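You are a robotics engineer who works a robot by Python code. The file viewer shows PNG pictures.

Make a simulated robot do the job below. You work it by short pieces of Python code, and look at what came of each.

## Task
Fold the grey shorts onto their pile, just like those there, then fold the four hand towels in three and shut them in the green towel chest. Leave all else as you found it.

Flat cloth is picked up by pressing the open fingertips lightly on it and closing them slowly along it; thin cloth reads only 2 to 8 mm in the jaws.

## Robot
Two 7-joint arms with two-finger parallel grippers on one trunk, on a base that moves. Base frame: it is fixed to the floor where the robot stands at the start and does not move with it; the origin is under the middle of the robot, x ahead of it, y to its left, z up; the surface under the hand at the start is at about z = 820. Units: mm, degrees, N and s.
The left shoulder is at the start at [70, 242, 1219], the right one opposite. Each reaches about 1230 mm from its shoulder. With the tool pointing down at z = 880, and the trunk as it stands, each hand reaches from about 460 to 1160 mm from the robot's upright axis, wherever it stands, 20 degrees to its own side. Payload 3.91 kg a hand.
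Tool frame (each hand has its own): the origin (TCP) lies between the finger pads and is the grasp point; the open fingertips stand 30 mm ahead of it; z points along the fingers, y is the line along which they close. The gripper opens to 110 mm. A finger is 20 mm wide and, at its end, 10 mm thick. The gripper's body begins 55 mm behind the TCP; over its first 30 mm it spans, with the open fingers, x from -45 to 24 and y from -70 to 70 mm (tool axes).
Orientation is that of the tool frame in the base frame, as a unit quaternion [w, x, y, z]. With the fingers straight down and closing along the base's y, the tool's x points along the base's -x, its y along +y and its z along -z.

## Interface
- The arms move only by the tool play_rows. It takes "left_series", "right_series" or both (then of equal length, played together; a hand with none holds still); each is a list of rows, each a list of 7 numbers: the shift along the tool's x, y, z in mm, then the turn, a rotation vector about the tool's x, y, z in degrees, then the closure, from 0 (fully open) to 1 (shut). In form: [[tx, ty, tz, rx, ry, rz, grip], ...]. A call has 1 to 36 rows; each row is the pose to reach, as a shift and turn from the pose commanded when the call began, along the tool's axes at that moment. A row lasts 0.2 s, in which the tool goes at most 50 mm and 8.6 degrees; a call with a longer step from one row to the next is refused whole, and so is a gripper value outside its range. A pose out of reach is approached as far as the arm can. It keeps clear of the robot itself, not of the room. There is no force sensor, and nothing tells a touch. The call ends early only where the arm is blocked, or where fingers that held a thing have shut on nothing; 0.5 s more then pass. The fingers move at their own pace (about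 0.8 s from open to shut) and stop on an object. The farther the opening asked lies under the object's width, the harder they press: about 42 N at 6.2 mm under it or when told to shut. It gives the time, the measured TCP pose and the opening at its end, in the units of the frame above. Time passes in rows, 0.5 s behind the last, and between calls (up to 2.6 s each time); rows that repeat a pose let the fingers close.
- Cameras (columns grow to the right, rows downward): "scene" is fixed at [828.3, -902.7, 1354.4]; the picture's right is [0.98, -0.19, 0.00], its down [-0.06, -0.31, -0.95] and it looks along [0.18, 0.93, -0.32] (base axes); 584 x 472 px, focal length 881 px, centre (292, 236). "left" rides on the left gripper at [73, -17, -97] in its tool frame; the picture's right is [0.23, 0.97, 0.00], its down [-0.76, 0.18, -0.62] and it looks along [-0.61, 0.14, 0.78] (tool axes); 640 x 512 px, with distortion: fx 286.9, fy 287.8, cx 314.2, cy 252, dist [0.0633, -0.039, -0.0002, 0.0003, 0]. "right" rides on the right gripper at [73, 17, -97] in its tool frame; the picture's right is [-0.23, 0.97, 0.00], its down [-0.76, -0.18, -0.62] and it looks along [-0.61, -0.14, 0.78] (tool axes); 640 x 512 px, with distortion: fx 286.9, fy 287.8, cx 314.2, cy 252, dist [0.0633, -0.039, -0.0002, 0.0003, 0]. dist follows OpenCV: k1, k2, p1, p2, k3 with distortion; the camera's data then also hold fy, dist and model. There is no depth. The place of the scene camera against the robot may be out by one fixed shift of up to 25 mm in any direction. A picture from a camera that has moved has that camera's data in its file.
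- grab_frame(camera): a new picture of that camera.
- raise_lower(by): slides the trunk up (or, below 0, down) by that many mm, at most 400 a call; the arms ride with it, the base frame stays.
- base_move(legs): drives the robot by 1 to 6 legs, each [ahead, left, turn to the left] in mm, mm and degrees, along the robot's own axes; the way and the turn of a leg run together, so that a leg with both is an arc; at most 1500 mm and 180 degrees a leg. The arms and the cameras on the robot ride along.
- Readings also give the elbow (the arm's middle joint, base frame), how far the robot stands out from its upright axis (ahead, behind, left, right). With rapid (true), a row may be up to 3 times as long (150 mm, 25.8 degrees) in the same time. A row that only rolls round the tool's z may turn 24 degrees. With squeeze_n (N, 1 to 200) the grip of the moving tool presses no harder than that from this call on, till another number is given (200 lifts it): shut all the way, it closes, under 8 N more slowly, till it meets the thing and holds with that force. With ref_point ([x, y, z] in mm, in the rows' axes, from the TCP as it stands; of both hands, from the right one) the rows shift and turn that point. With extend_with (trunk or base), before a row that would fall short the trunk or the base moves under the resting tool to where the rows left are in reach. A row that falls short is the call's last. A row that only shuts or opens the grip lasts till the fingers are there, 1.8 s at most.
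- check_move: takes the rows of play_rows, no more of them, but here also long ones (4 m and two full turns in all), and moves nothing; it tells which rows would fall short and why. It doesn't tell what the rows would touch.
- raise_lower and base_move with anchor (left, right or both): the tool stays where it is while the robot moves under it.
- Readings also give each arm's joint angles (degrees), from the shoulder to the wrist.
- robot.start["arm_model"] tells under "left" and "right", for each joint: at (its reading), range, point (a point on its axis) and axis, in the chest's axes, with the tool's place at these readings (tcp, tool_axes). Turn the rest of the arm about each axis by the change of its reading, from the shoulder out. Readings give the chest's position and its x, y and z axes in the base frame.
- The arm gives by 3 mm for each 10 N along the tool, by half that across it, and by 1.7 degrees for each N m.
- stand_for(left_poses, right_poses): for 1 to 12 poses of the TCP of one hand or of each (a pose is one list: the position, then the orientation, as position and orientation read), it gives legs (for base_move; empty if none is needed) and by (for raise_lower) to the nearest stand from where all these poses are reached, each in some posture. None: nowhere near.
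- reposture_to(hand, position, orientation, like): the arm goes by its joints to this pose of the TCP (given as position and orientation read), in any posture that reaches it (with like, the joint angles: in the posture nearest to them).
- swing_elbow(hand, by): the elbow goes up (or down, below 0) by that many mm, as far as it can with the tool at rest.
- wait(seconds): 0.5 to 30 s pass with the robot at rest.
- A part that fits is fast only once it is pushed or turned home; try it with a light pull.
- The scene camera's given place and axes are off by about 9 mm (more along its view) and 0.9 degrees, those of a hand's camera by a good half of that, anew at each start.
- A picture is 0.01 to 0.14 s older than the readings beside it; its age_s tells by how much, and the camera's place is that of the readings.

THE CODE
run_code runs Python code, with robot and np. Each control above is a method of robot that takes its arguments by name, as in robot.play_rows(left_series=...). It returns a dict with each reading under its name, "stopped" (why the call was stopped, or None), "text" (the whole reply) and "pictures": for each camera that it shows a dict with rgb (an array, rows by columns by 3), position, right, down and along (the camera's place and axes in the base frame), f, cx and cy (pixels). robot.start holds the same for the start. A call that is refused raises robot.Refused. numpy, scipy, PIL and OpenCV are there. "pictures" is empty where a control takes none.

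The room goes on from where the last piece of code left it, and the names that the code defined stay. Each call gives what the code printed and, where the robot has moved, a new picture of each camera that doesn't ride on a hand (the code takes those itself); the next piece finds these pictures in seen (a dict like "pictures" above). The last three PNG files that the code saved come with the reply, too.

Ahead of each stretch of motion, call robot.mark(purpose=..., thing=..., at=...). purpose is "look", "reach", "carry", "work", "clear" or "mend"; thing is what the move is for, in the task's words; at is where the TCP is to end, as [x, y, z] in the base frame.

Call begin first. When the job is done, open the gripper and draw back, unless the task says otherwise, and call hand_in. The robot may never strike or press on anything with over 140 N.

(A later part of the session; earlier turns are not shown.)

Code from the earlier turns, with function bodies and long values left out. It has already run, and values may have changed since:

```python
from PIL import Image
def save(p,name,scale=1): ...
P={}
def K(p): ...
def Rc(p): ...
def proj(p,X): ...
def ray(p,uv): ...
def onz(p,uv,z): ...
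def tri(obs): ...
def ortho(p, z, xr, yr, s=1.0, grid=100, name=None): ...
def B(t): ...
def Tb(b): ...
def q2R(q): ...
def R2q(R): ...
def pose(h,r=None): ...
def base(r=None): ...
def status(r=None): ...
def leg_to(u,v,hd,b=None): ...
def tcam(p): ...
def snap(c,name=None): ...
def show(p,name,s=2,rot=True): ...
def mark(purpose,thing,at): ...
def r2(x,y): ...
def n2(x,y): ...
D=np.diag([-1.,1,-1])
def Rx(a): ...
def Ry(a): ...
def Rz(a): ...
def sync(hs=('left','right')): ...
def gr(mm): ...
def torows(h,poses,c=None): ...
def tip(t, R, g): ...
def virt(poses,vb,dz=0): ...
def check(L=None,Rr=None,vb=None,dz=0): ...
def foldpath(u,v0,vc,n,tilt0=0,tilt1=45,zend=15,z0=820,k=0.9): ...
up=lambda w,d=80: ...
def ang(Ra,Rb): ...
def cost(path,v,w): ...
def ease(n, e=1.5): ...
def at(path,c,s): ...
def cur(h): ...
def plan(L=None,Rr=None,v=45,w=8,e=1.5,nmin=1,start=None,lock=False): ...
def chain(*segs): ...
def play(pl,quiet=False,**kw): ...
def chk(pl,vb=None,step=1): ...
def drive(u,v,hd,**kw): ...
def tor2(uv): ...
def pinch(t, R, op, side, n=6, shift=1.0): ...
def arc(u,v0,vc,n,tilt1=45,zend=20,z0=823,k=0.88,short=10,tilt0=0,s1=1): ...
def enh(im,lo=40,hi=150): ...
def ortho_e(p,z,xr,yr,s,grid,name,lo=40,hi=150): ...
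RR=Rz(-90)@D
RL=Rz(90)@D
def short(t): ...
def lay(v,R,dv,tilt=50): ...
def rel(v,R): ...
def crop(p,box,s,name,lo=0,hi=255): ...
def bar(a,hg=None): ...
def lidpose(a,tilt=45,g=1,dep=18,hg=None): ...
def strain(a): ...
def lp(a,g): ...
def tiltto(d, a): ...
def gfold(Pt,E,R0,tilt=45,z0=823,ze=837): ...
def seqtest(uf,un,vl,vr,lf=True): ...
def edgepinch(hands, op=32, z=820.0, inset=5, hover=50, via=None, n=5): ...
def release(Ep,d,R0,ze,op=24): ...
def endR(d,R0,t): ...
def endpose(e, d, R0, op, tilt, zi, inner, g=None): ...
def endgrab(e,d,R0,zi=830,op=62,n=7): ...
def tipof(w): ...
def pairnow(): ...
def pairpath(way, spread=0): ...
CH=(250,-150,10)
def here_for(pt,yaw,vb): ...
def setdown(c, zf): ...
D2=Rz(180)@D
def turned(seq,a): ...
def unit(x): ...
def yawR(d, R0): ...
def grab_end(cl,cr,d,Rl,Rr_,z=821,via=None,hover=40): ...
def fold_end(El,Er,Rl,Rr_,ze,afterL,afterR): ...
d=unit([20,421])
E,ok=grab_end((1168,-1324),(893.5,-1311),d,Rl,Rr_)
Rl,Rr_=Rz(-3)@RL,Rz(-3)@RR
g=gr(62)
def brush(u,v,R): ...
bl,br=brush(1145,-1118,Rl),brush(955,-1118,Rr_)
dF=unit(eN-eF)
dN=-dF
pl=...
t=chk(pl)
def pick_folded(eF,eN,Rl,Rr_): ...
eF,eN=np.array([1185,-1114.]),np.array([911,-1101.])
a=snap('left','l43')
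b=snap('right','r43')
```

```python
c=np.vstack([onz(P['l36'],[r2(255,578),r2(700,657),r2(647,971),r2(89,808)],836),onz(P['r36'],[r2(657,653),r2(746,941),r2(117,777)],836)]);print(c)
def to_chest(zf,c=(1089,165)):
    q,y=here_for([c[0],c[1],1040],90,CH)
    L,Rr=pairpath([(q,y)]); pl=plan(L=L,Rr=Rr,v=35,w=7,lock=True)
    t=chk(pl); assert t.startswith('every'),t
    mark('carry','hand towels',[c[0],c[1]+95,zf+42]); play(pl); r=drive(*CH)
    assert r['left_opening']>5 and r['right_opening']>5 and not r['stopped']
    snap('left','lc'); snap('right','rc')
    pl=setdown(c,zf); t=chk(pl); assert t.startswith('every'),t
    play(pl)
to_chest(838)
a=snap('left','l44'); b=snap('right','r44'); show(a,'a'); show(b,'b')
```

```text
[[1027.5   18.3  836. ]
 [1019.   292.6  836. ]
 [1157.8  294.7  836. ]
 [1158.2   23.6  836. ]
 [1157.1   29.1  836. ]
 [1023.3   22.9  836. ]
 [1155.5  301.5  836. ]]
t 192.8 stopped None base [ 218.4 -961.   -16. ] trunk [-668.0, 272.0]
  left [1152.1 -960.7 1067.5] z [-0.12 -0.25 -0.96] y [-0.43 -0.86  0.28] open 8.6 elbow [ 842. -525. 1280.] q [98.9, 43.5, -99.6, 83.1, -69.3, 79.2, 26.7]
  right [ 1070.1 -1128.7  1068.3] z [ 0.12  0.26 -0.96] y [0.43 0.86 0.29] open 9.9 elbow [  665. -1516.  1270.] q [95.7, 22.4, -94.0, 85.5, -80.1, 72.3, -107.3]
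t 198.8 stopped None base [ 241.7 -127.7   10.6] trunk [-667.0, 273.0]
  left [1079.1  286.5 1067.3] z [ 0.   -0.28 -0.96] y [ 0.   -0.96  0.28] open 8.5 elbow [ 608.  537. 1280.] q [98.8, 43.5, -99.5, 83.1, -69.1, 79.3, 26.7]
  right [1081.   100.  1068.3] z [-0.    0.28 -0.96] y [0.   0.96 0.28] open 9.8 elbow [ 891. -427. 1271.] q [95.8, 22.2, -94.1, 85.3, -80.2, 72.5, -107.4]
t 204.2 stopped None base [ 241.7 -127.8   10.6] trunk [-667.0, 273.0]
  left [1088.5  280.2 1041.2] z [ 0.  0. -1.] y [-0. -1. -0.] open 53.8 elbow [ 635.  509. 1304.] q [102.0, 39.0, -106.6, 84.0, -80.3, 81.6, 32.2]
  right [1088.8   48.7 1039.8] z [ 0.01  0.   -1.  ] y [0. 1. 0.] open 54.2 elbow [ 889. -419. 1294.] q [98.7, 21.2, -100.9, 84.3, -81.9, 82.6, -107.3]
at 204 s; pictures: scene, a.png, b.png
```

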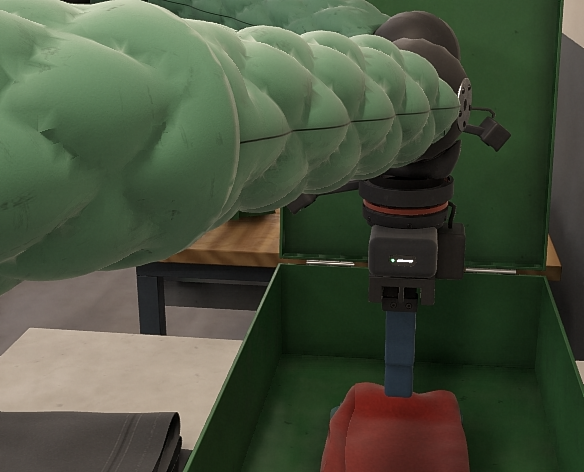

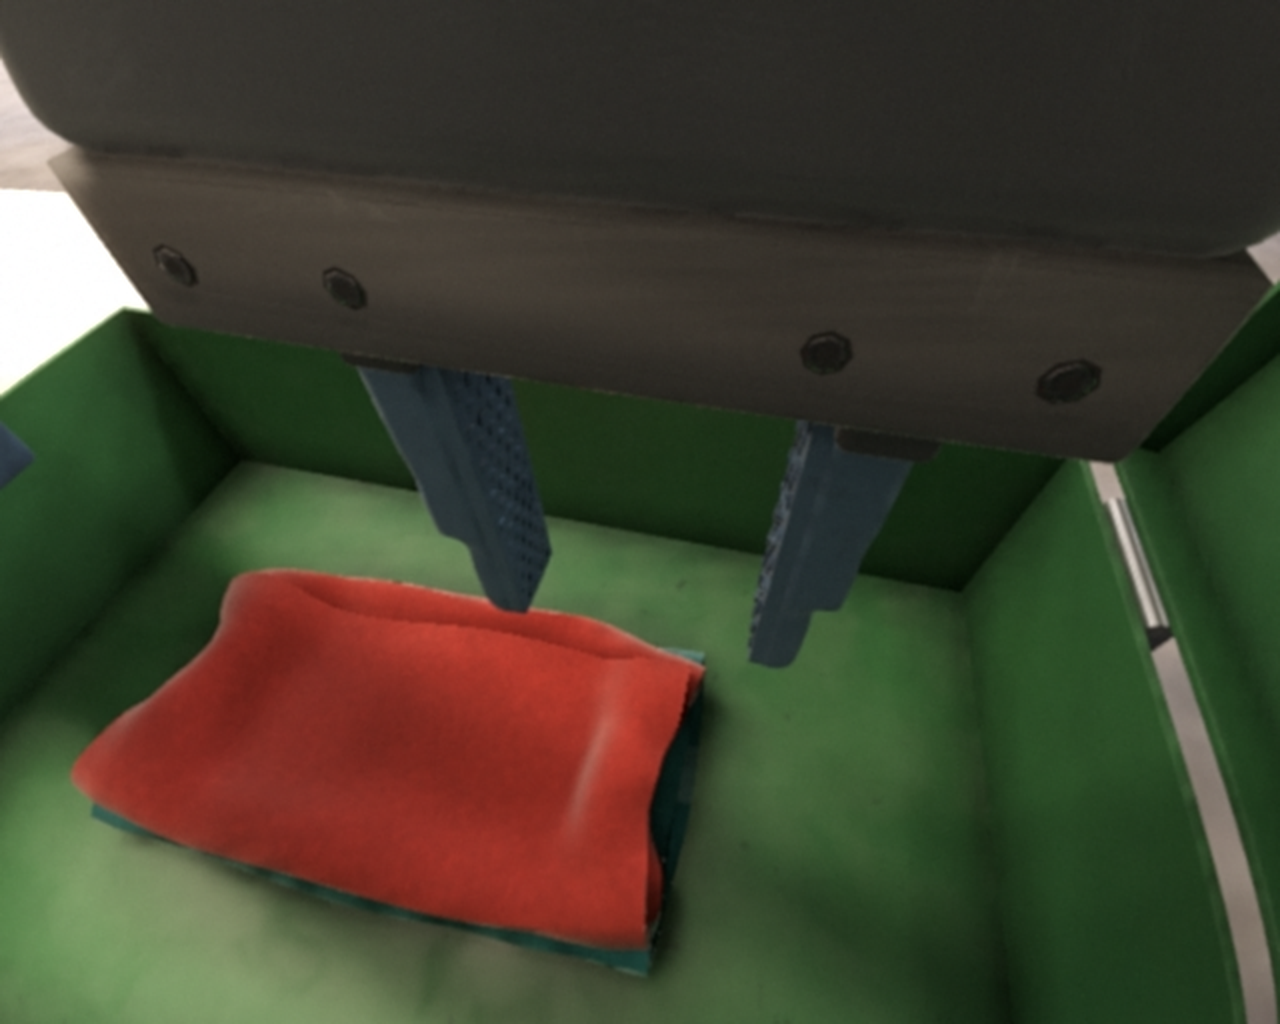

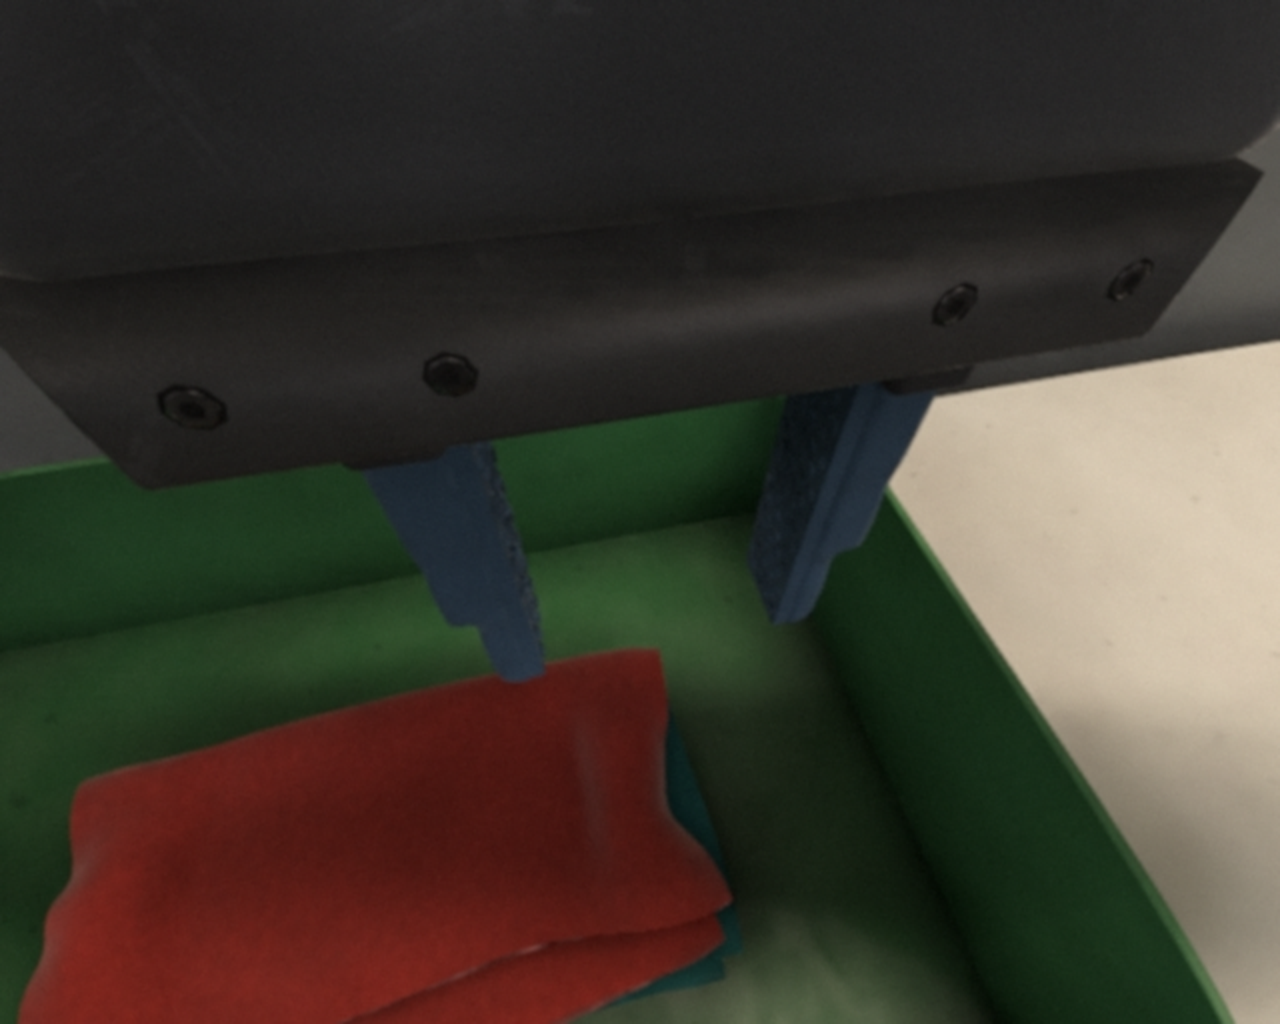

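```python
crop(P['l44'],(500,560,800,1000),5,'a',0,200); crop(P['r44'],(500,620,800,1024),5,'b',0,110)
s=snap('scene','s44'); Image.fromarray(enh(s['rgb'][360:472,300:500],0,160)).resize((1200,672),Image.BICUBIC).save('c.png')
print('left end, top edge middle',onz(P['l44'],[r2(652,800)],850),onz(P['l44'],[r2(652,800)],865))
print('right end',onz(P['r44'],[r2(665,790)],850),onz(P['r44'],[r2(665,790)],865))
print('corner far right',tri([(P['l44'],r2(74,775)),(P['r44'],r2(659,651))]),'corner far left',tri([(P['l44'],r2(643,946)),(P['r44'],r2(77,787))]))
```

```text
left end, top edge middle [[1099.   283.3  850. ]] [[1102.3  284.1  865. ]]
right end [[1084.5   42.9  850. ]] [[1080.9   44.   865. ]]
corner far right (array([1147.6,   29.9,  862.3]), [array([-1.8,  0.7]), array([-0.3,  1.2])]) corner far left (array([1147.7,  294. ,  863. ]), [array([-4. ,  5.4]), array([-4.2,  5. ])])
at 204 s; pictures: a.png, b.png, c.png
```

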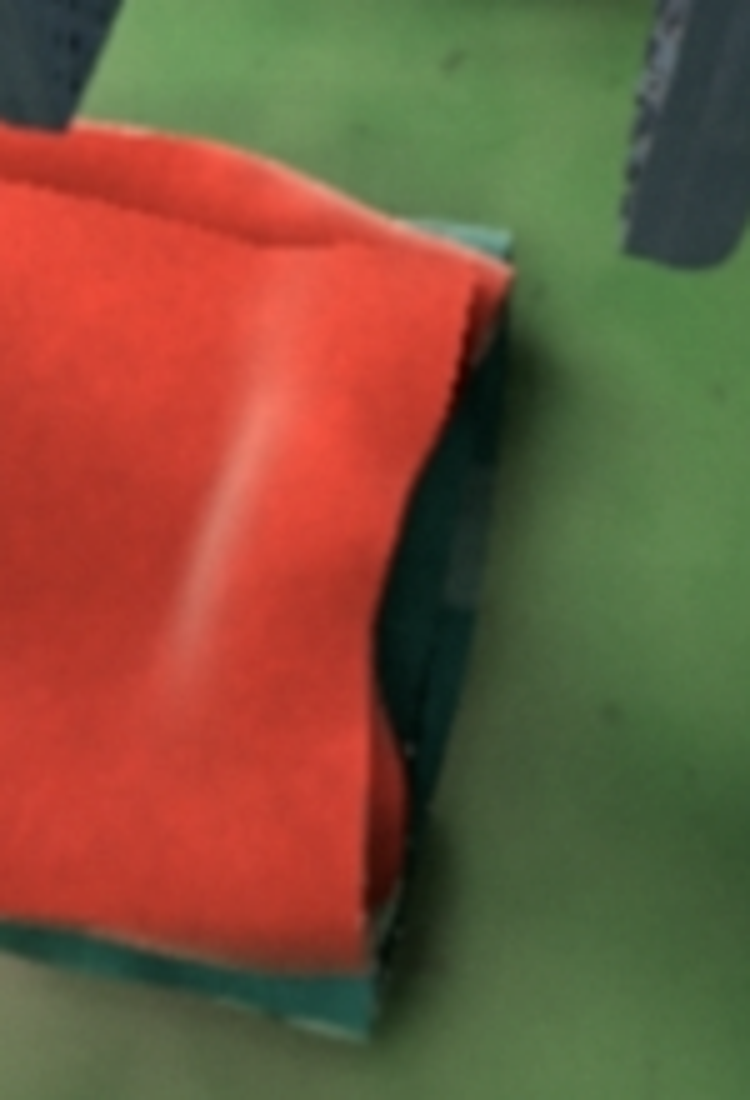

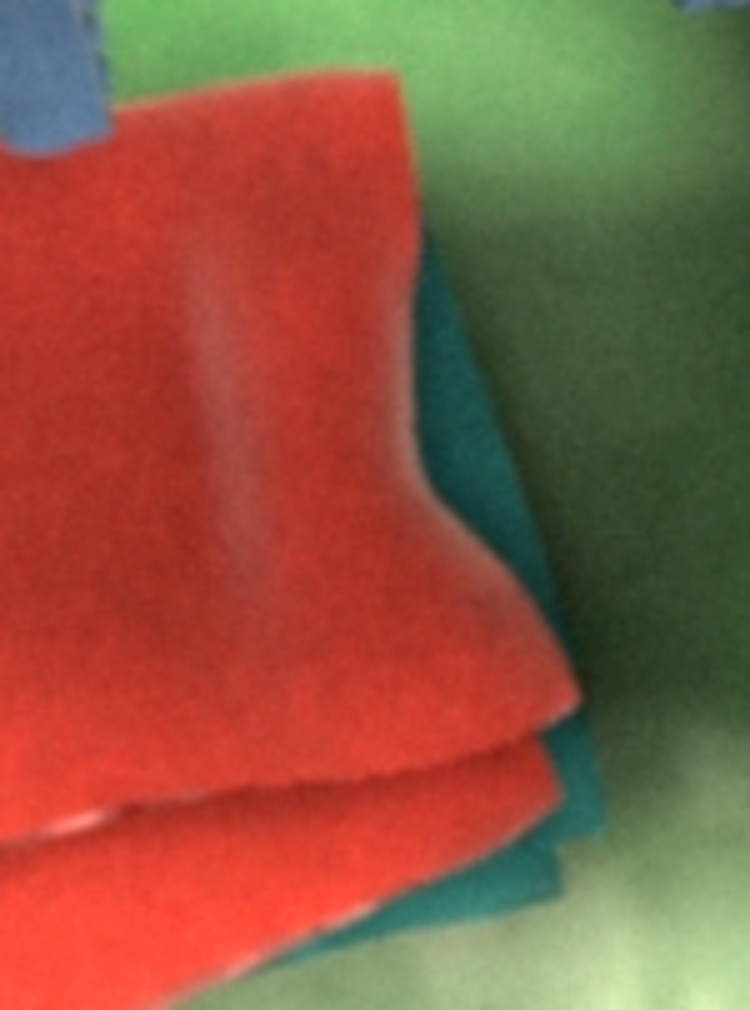

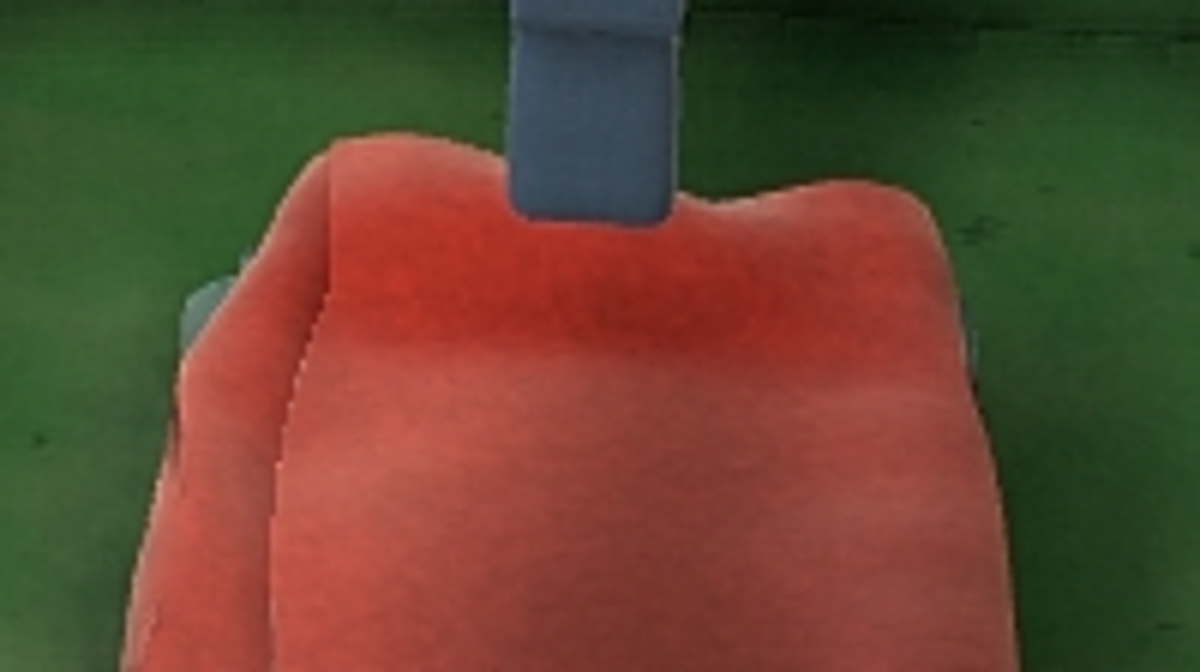

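```python
dl,dr=np.array([0,-1.]),np.array([0,1.]); il,ir=np.array([1092,236.]),np.array([1088,91.])
def ip(e,d,R0,op,z,g=None,tilt=0): return endpose(e,d,R0,op,tilt+1e-3,z,0,g)
pl=chain(dict(L=[ip(il,dl,D2,58,895)],Rr=[ip(ir,dr,D,58,895)],v=35),dict(L=[ip(il,dl,D2,58,856)],Rr=[ip(ir,dr,D,58,856)],v=14))
for i in range(1,8):
    s=min(1,(i-.5)/6); o=58+(16-58)*s; g=gr(58+(10-58)*i/6) if i<=6 else 1
    pl['left'].append(ip(il,dl,D2,o,856,g,4*s)); pl['right'].append(ip(ir,dr,D,o,856,g,4*s))
t=chk(pl);print(t,len(pl['left']))
if t.startswith('every'):
    mark('mend','hand towels',pl['left'][-1][0]); play(pl)
    a=snap('left','l45'); b=snap('right','r45'); show(a,'a'); show(b,'b')
```

```text
every row is in reach 17
t 208.9 stopped None base [ 241.7 -127.8   10.6] trunk [-667.0, 273.0]
  left [1091.5  245.6  887. ] z [-0.   -0.07 -1.  ] y [ 0.   -1.    0.07] open 9.8 elbow [ 661.  492. 1224.] q [91.4, 36.2, -107.2, 81.6, -83.5, 71.6, 33.3]
  right [1088.1   81.   884.9] z [ 0.    0.07 -1.  ] y [0.   1.   0.07] open 10.3 elbow [ 896. -388. 1201.] q [88.4, 18.0, -103.0, 80.0, -88.6, 72.5, -107.3]
at 209 s; pictures: scene, a.png, b.png
```

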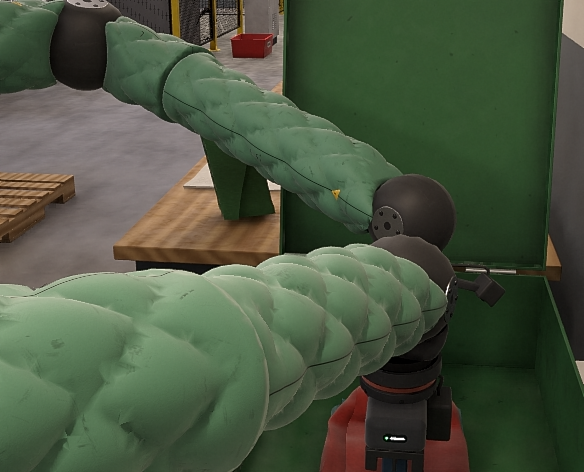

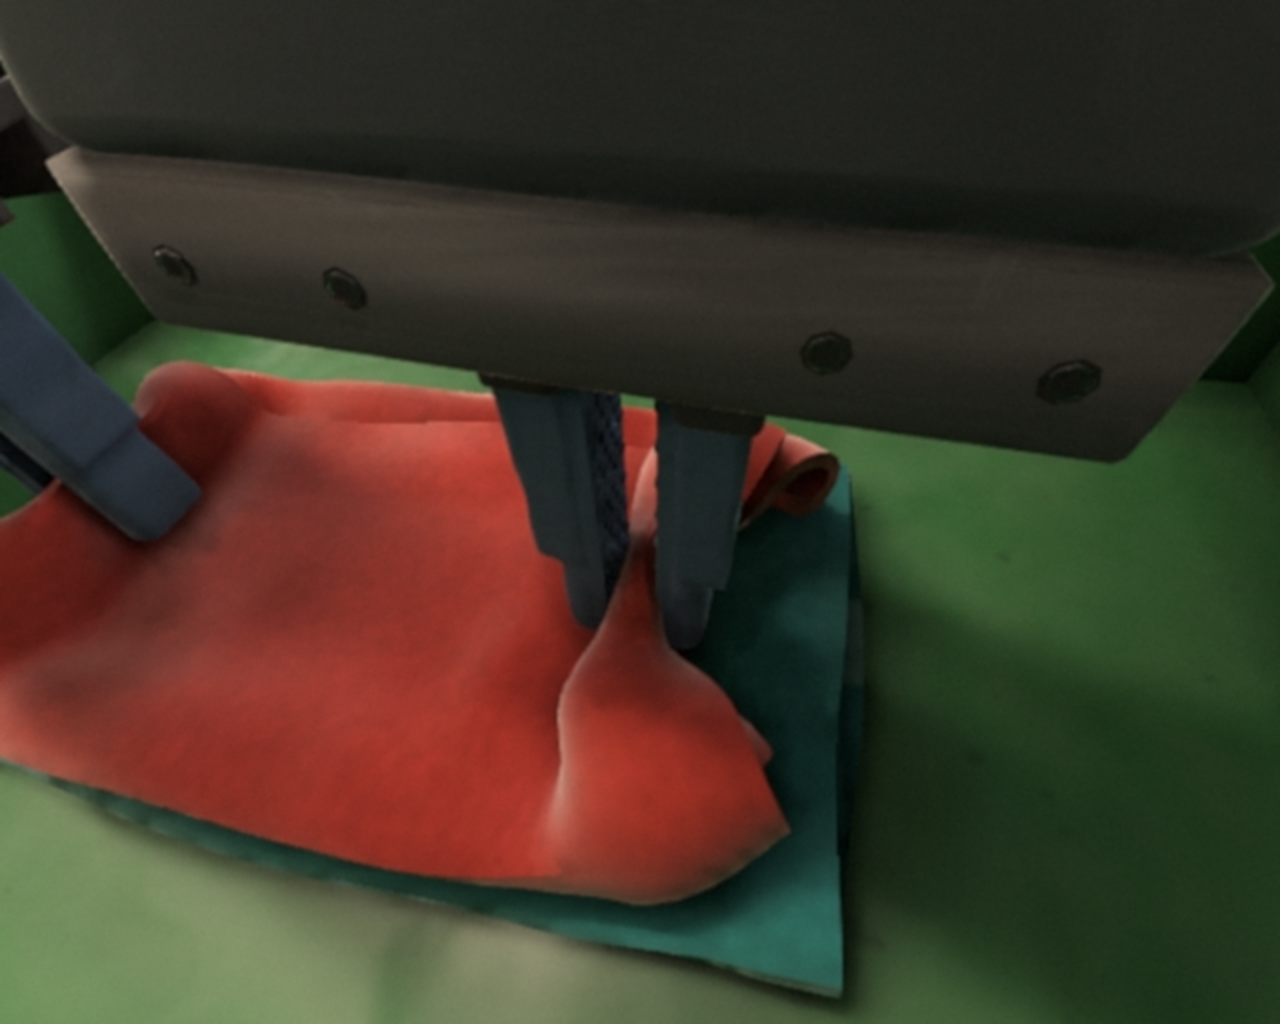

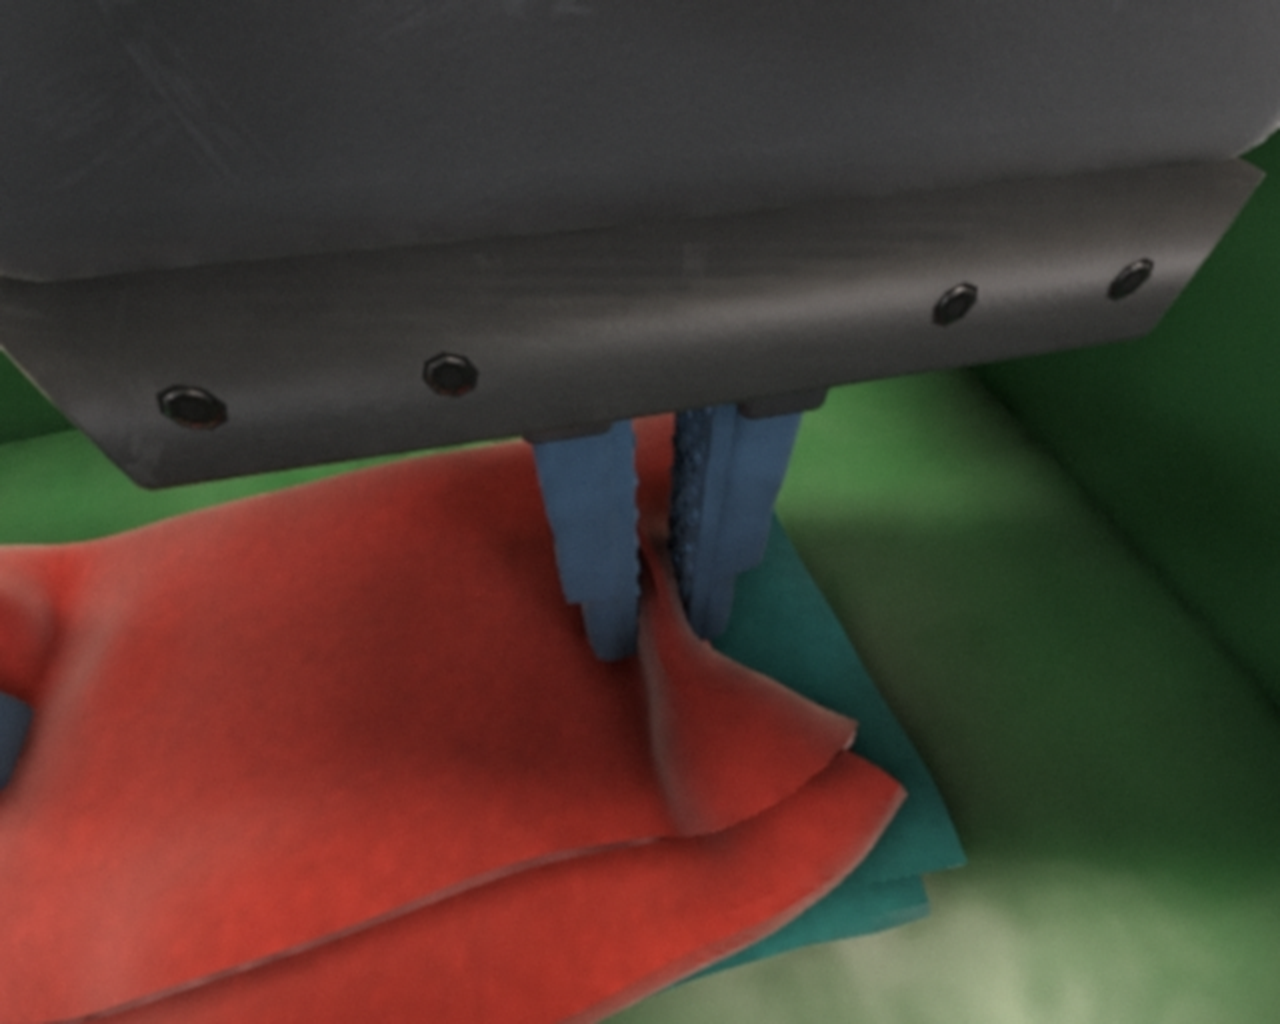

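```python
il,ir=np.array([1092,236.]),np.array([1089,88.])
pl=chain(dict(L=[ip(il,dl,D2,16,886,1,4)],Rr=[ip(ir,dr,D,16,886,1,4)],v=15))
for o,z in ((36,887),(58,888),(70,890)):
    pl['left'].append(ip(il,dl,D2,o,z,gr(76),3)); pl['right'].append(ip(ir,dr,D,o,z,gr(76),3))
st={h:pl[h][-1] for h in pl}
p2=plan(L=[ip(il+[0,8],dl,D2,70,1010,gr(76))],Rr=[ip(ir+[0,-4],dr,D,70,1010,gr(76))],v=40,start=st)
for h in pl: pl[h]+=p2[h]
t=chk(pl);print(t,len(pl['left']))
if t.startswith('every'):
    play(pl)
    a=snap('left','l46'); b=snap('right','r46'); show(a,'a'); show(b,'b')
```

```text
every row is in reach 12
t 211.8 stopped None base [ 241.7 -127.8   10.6] trunk [-667.0, 273.0]
  left [1091.4  279.  1040.9] z [ 0. -0. -1.] y [ 0. -1.  0.] open 75.8 elbow [ 638.  507. 1303.] q [101.8, 38.7, -106.3, 83.5, -80.3, 81.8, 32.3]
  right [1088.9   49.1 1039.2] z [ 0.  0. -1.] y [0. 1. 0.] open 76.3 elbow [ 890. -419. 1290.] q [98.3, 21.2, -100.3, 84.2, -82.3, 83.1, -107.4]
at 212 s; pictures: scene, a.png, b.png
```

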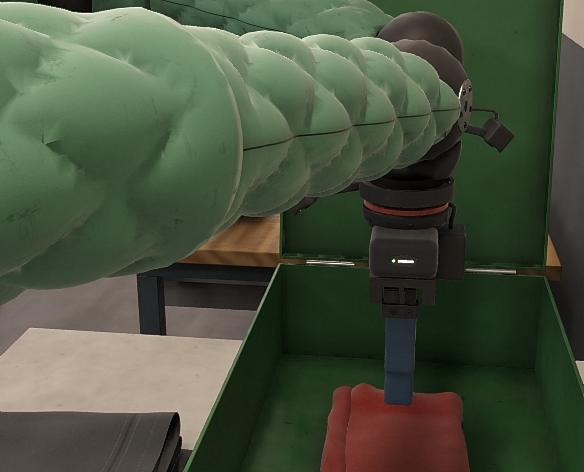

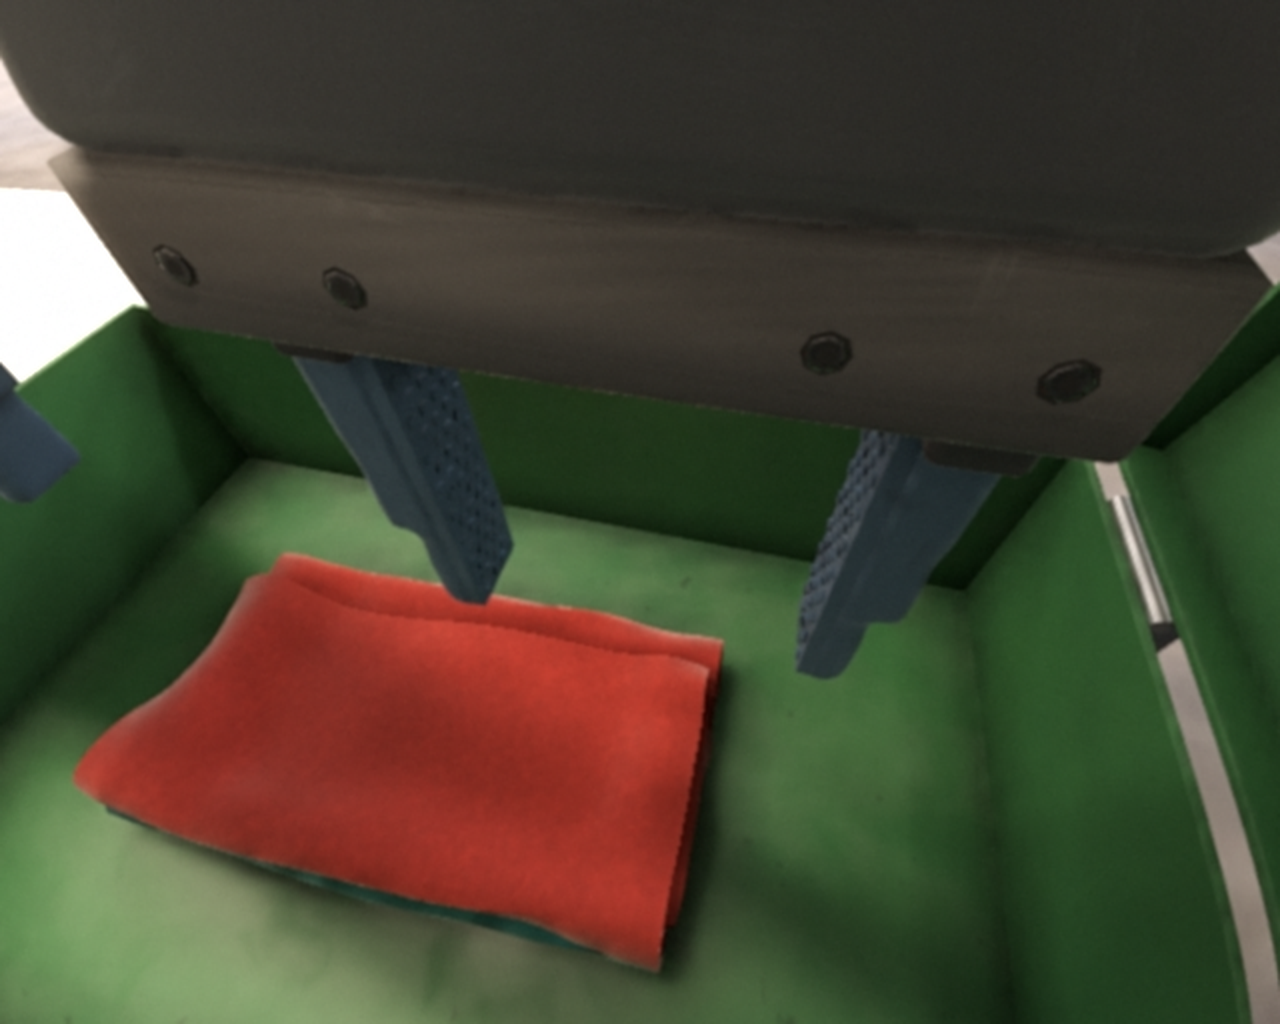

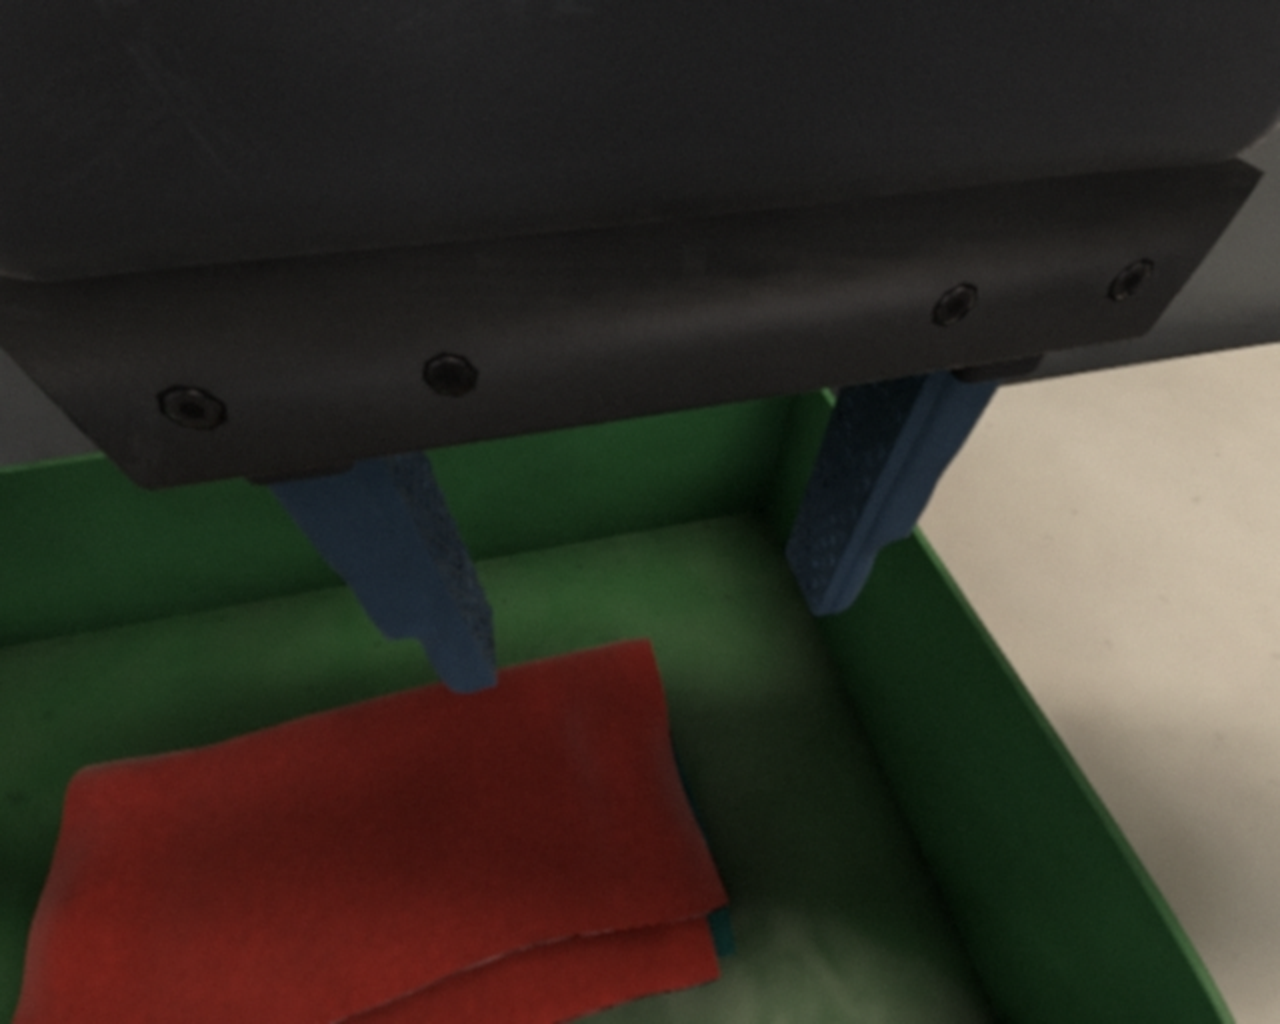

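```python
mark('reach','hand towels',[790,-1680,852])
drive(60,-1400,0)
a=snap('left','l47'); b=snap('right','r47'); show(a,'a'); show(b,'b')
```

```text
t 218.8 stopped None base [ 4.9600e+01 -1.4098e+03 -9.0000e-01] trunk [-668.0, 272.0]
  left [  964.8 -1181.8  1041.6] z [ 0.  0. -1.] y [-0.2  -0.98 -0.  ] open 75.8 elbow [ 568. -866. 1303.] q [101.8, 38.7, -106.3, 83.5, -80.3, 81.8, 32.4]
  right [  915.9 -1406.6  1039.7] z [ 0.  0. -1.] y [0.2  0.98 0.  ] open 76.3 elbow [  626. -1824.  1290.] q [98.3, 21.2, -100.3, 84.2, -82.3, 83.1, -107.4]
at 219 s; pictures: scene, a.png, b.png
```

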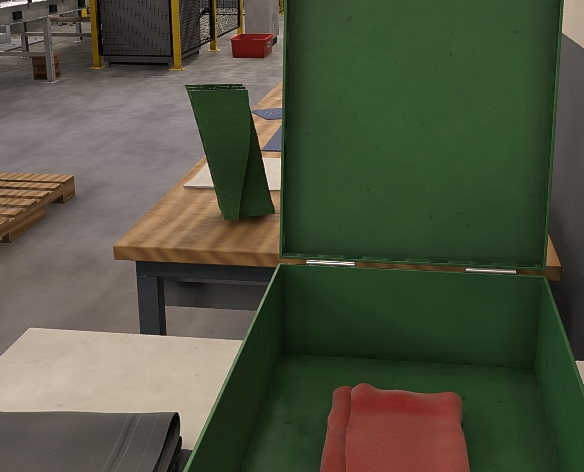

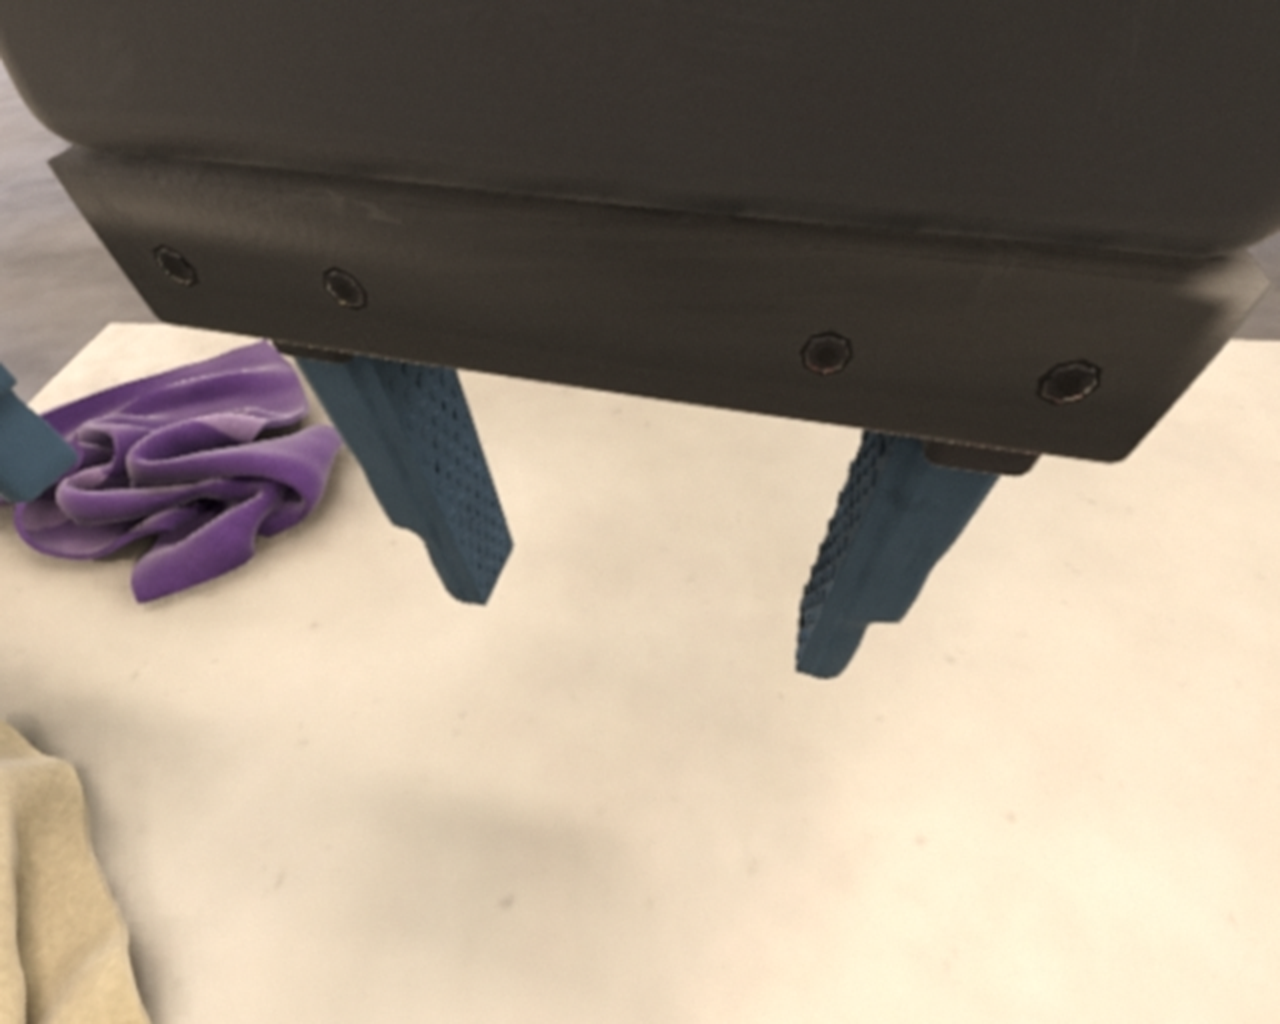

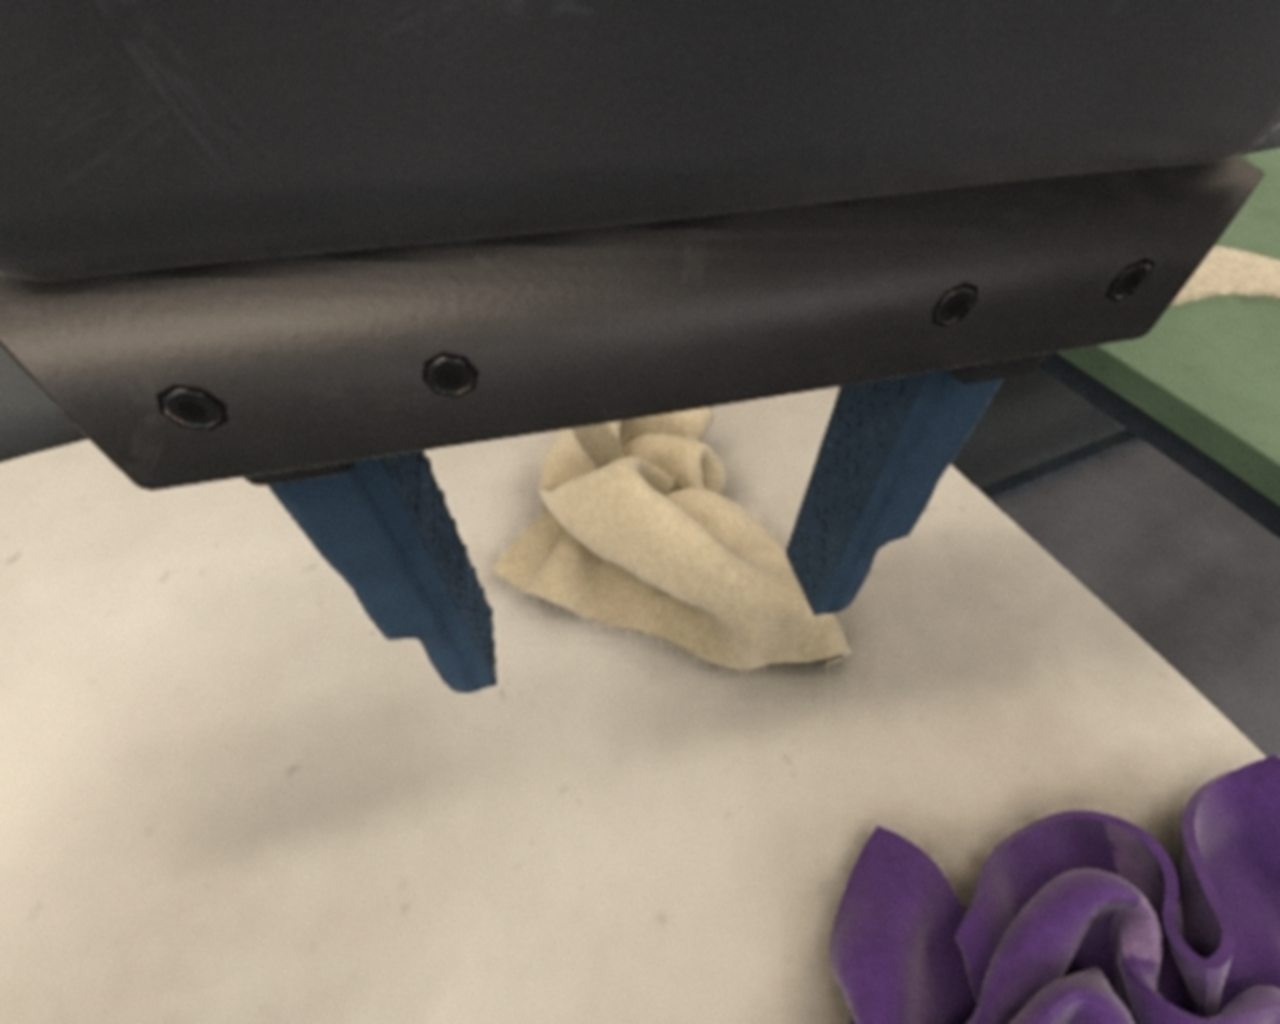

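```python
print(onz(P['r47'],[r2(1273,757),r2(879,827)],824),onz(P['r30'],[r2(1193,684)],824),onz(P['r32'],[r2(1268,360)],824))
g=gr(44)
pl=plan(L=[tip([640,-1490,1000],Rz(142)@D,g)],Rr=[tip([800,-1670,1000],Rz(-38)@D,g)],v=45)
t=chk(pl);print(t,len(pl['left']))
if t.startswith('every'):
    play(pl)
    a=snap('left','l48'); b=snap('right','r48'); show(a,'a'); show(b,'b'); ortho(b,824,(540,1000),(-1780,-1380),2.2,20,'c');
```

```text
[[  797.8 -1708.6   824. ]
 [  858.3 -1501.7   824. ]] [[  584.4 -1545.3   824. ]] [[  829.6 -1736.4   824. ]]
every row is in reach 12
t 222.4 stopped None base [ 4.9700e+01 -1.4096e+03 -9.0000e-01] trunk [-668.0, 272.0]
  left [  640.7 -1491.4  1029.7] z [ 0.    0.01 -1.  ] y [-0.62 -0.79 -0.01] open 45.1 elbow [  629. -1000.  1331.] q [103.2, 22.9, -103.1, 118.5, -83.6, 77.6, 56.6]
  right [  800.4 -1671.2  1029.1] z [-0. -0. -1.] y [ 0.61  0.79 -0.  ] open 44.5 elbow [  475. -2055.  1287.] q [101.4, 50.6, -104.1, 108.0, -85.1, 82.8, -86.8]
at 222 s; pictures: scene, a.png, b.png, c.png
```

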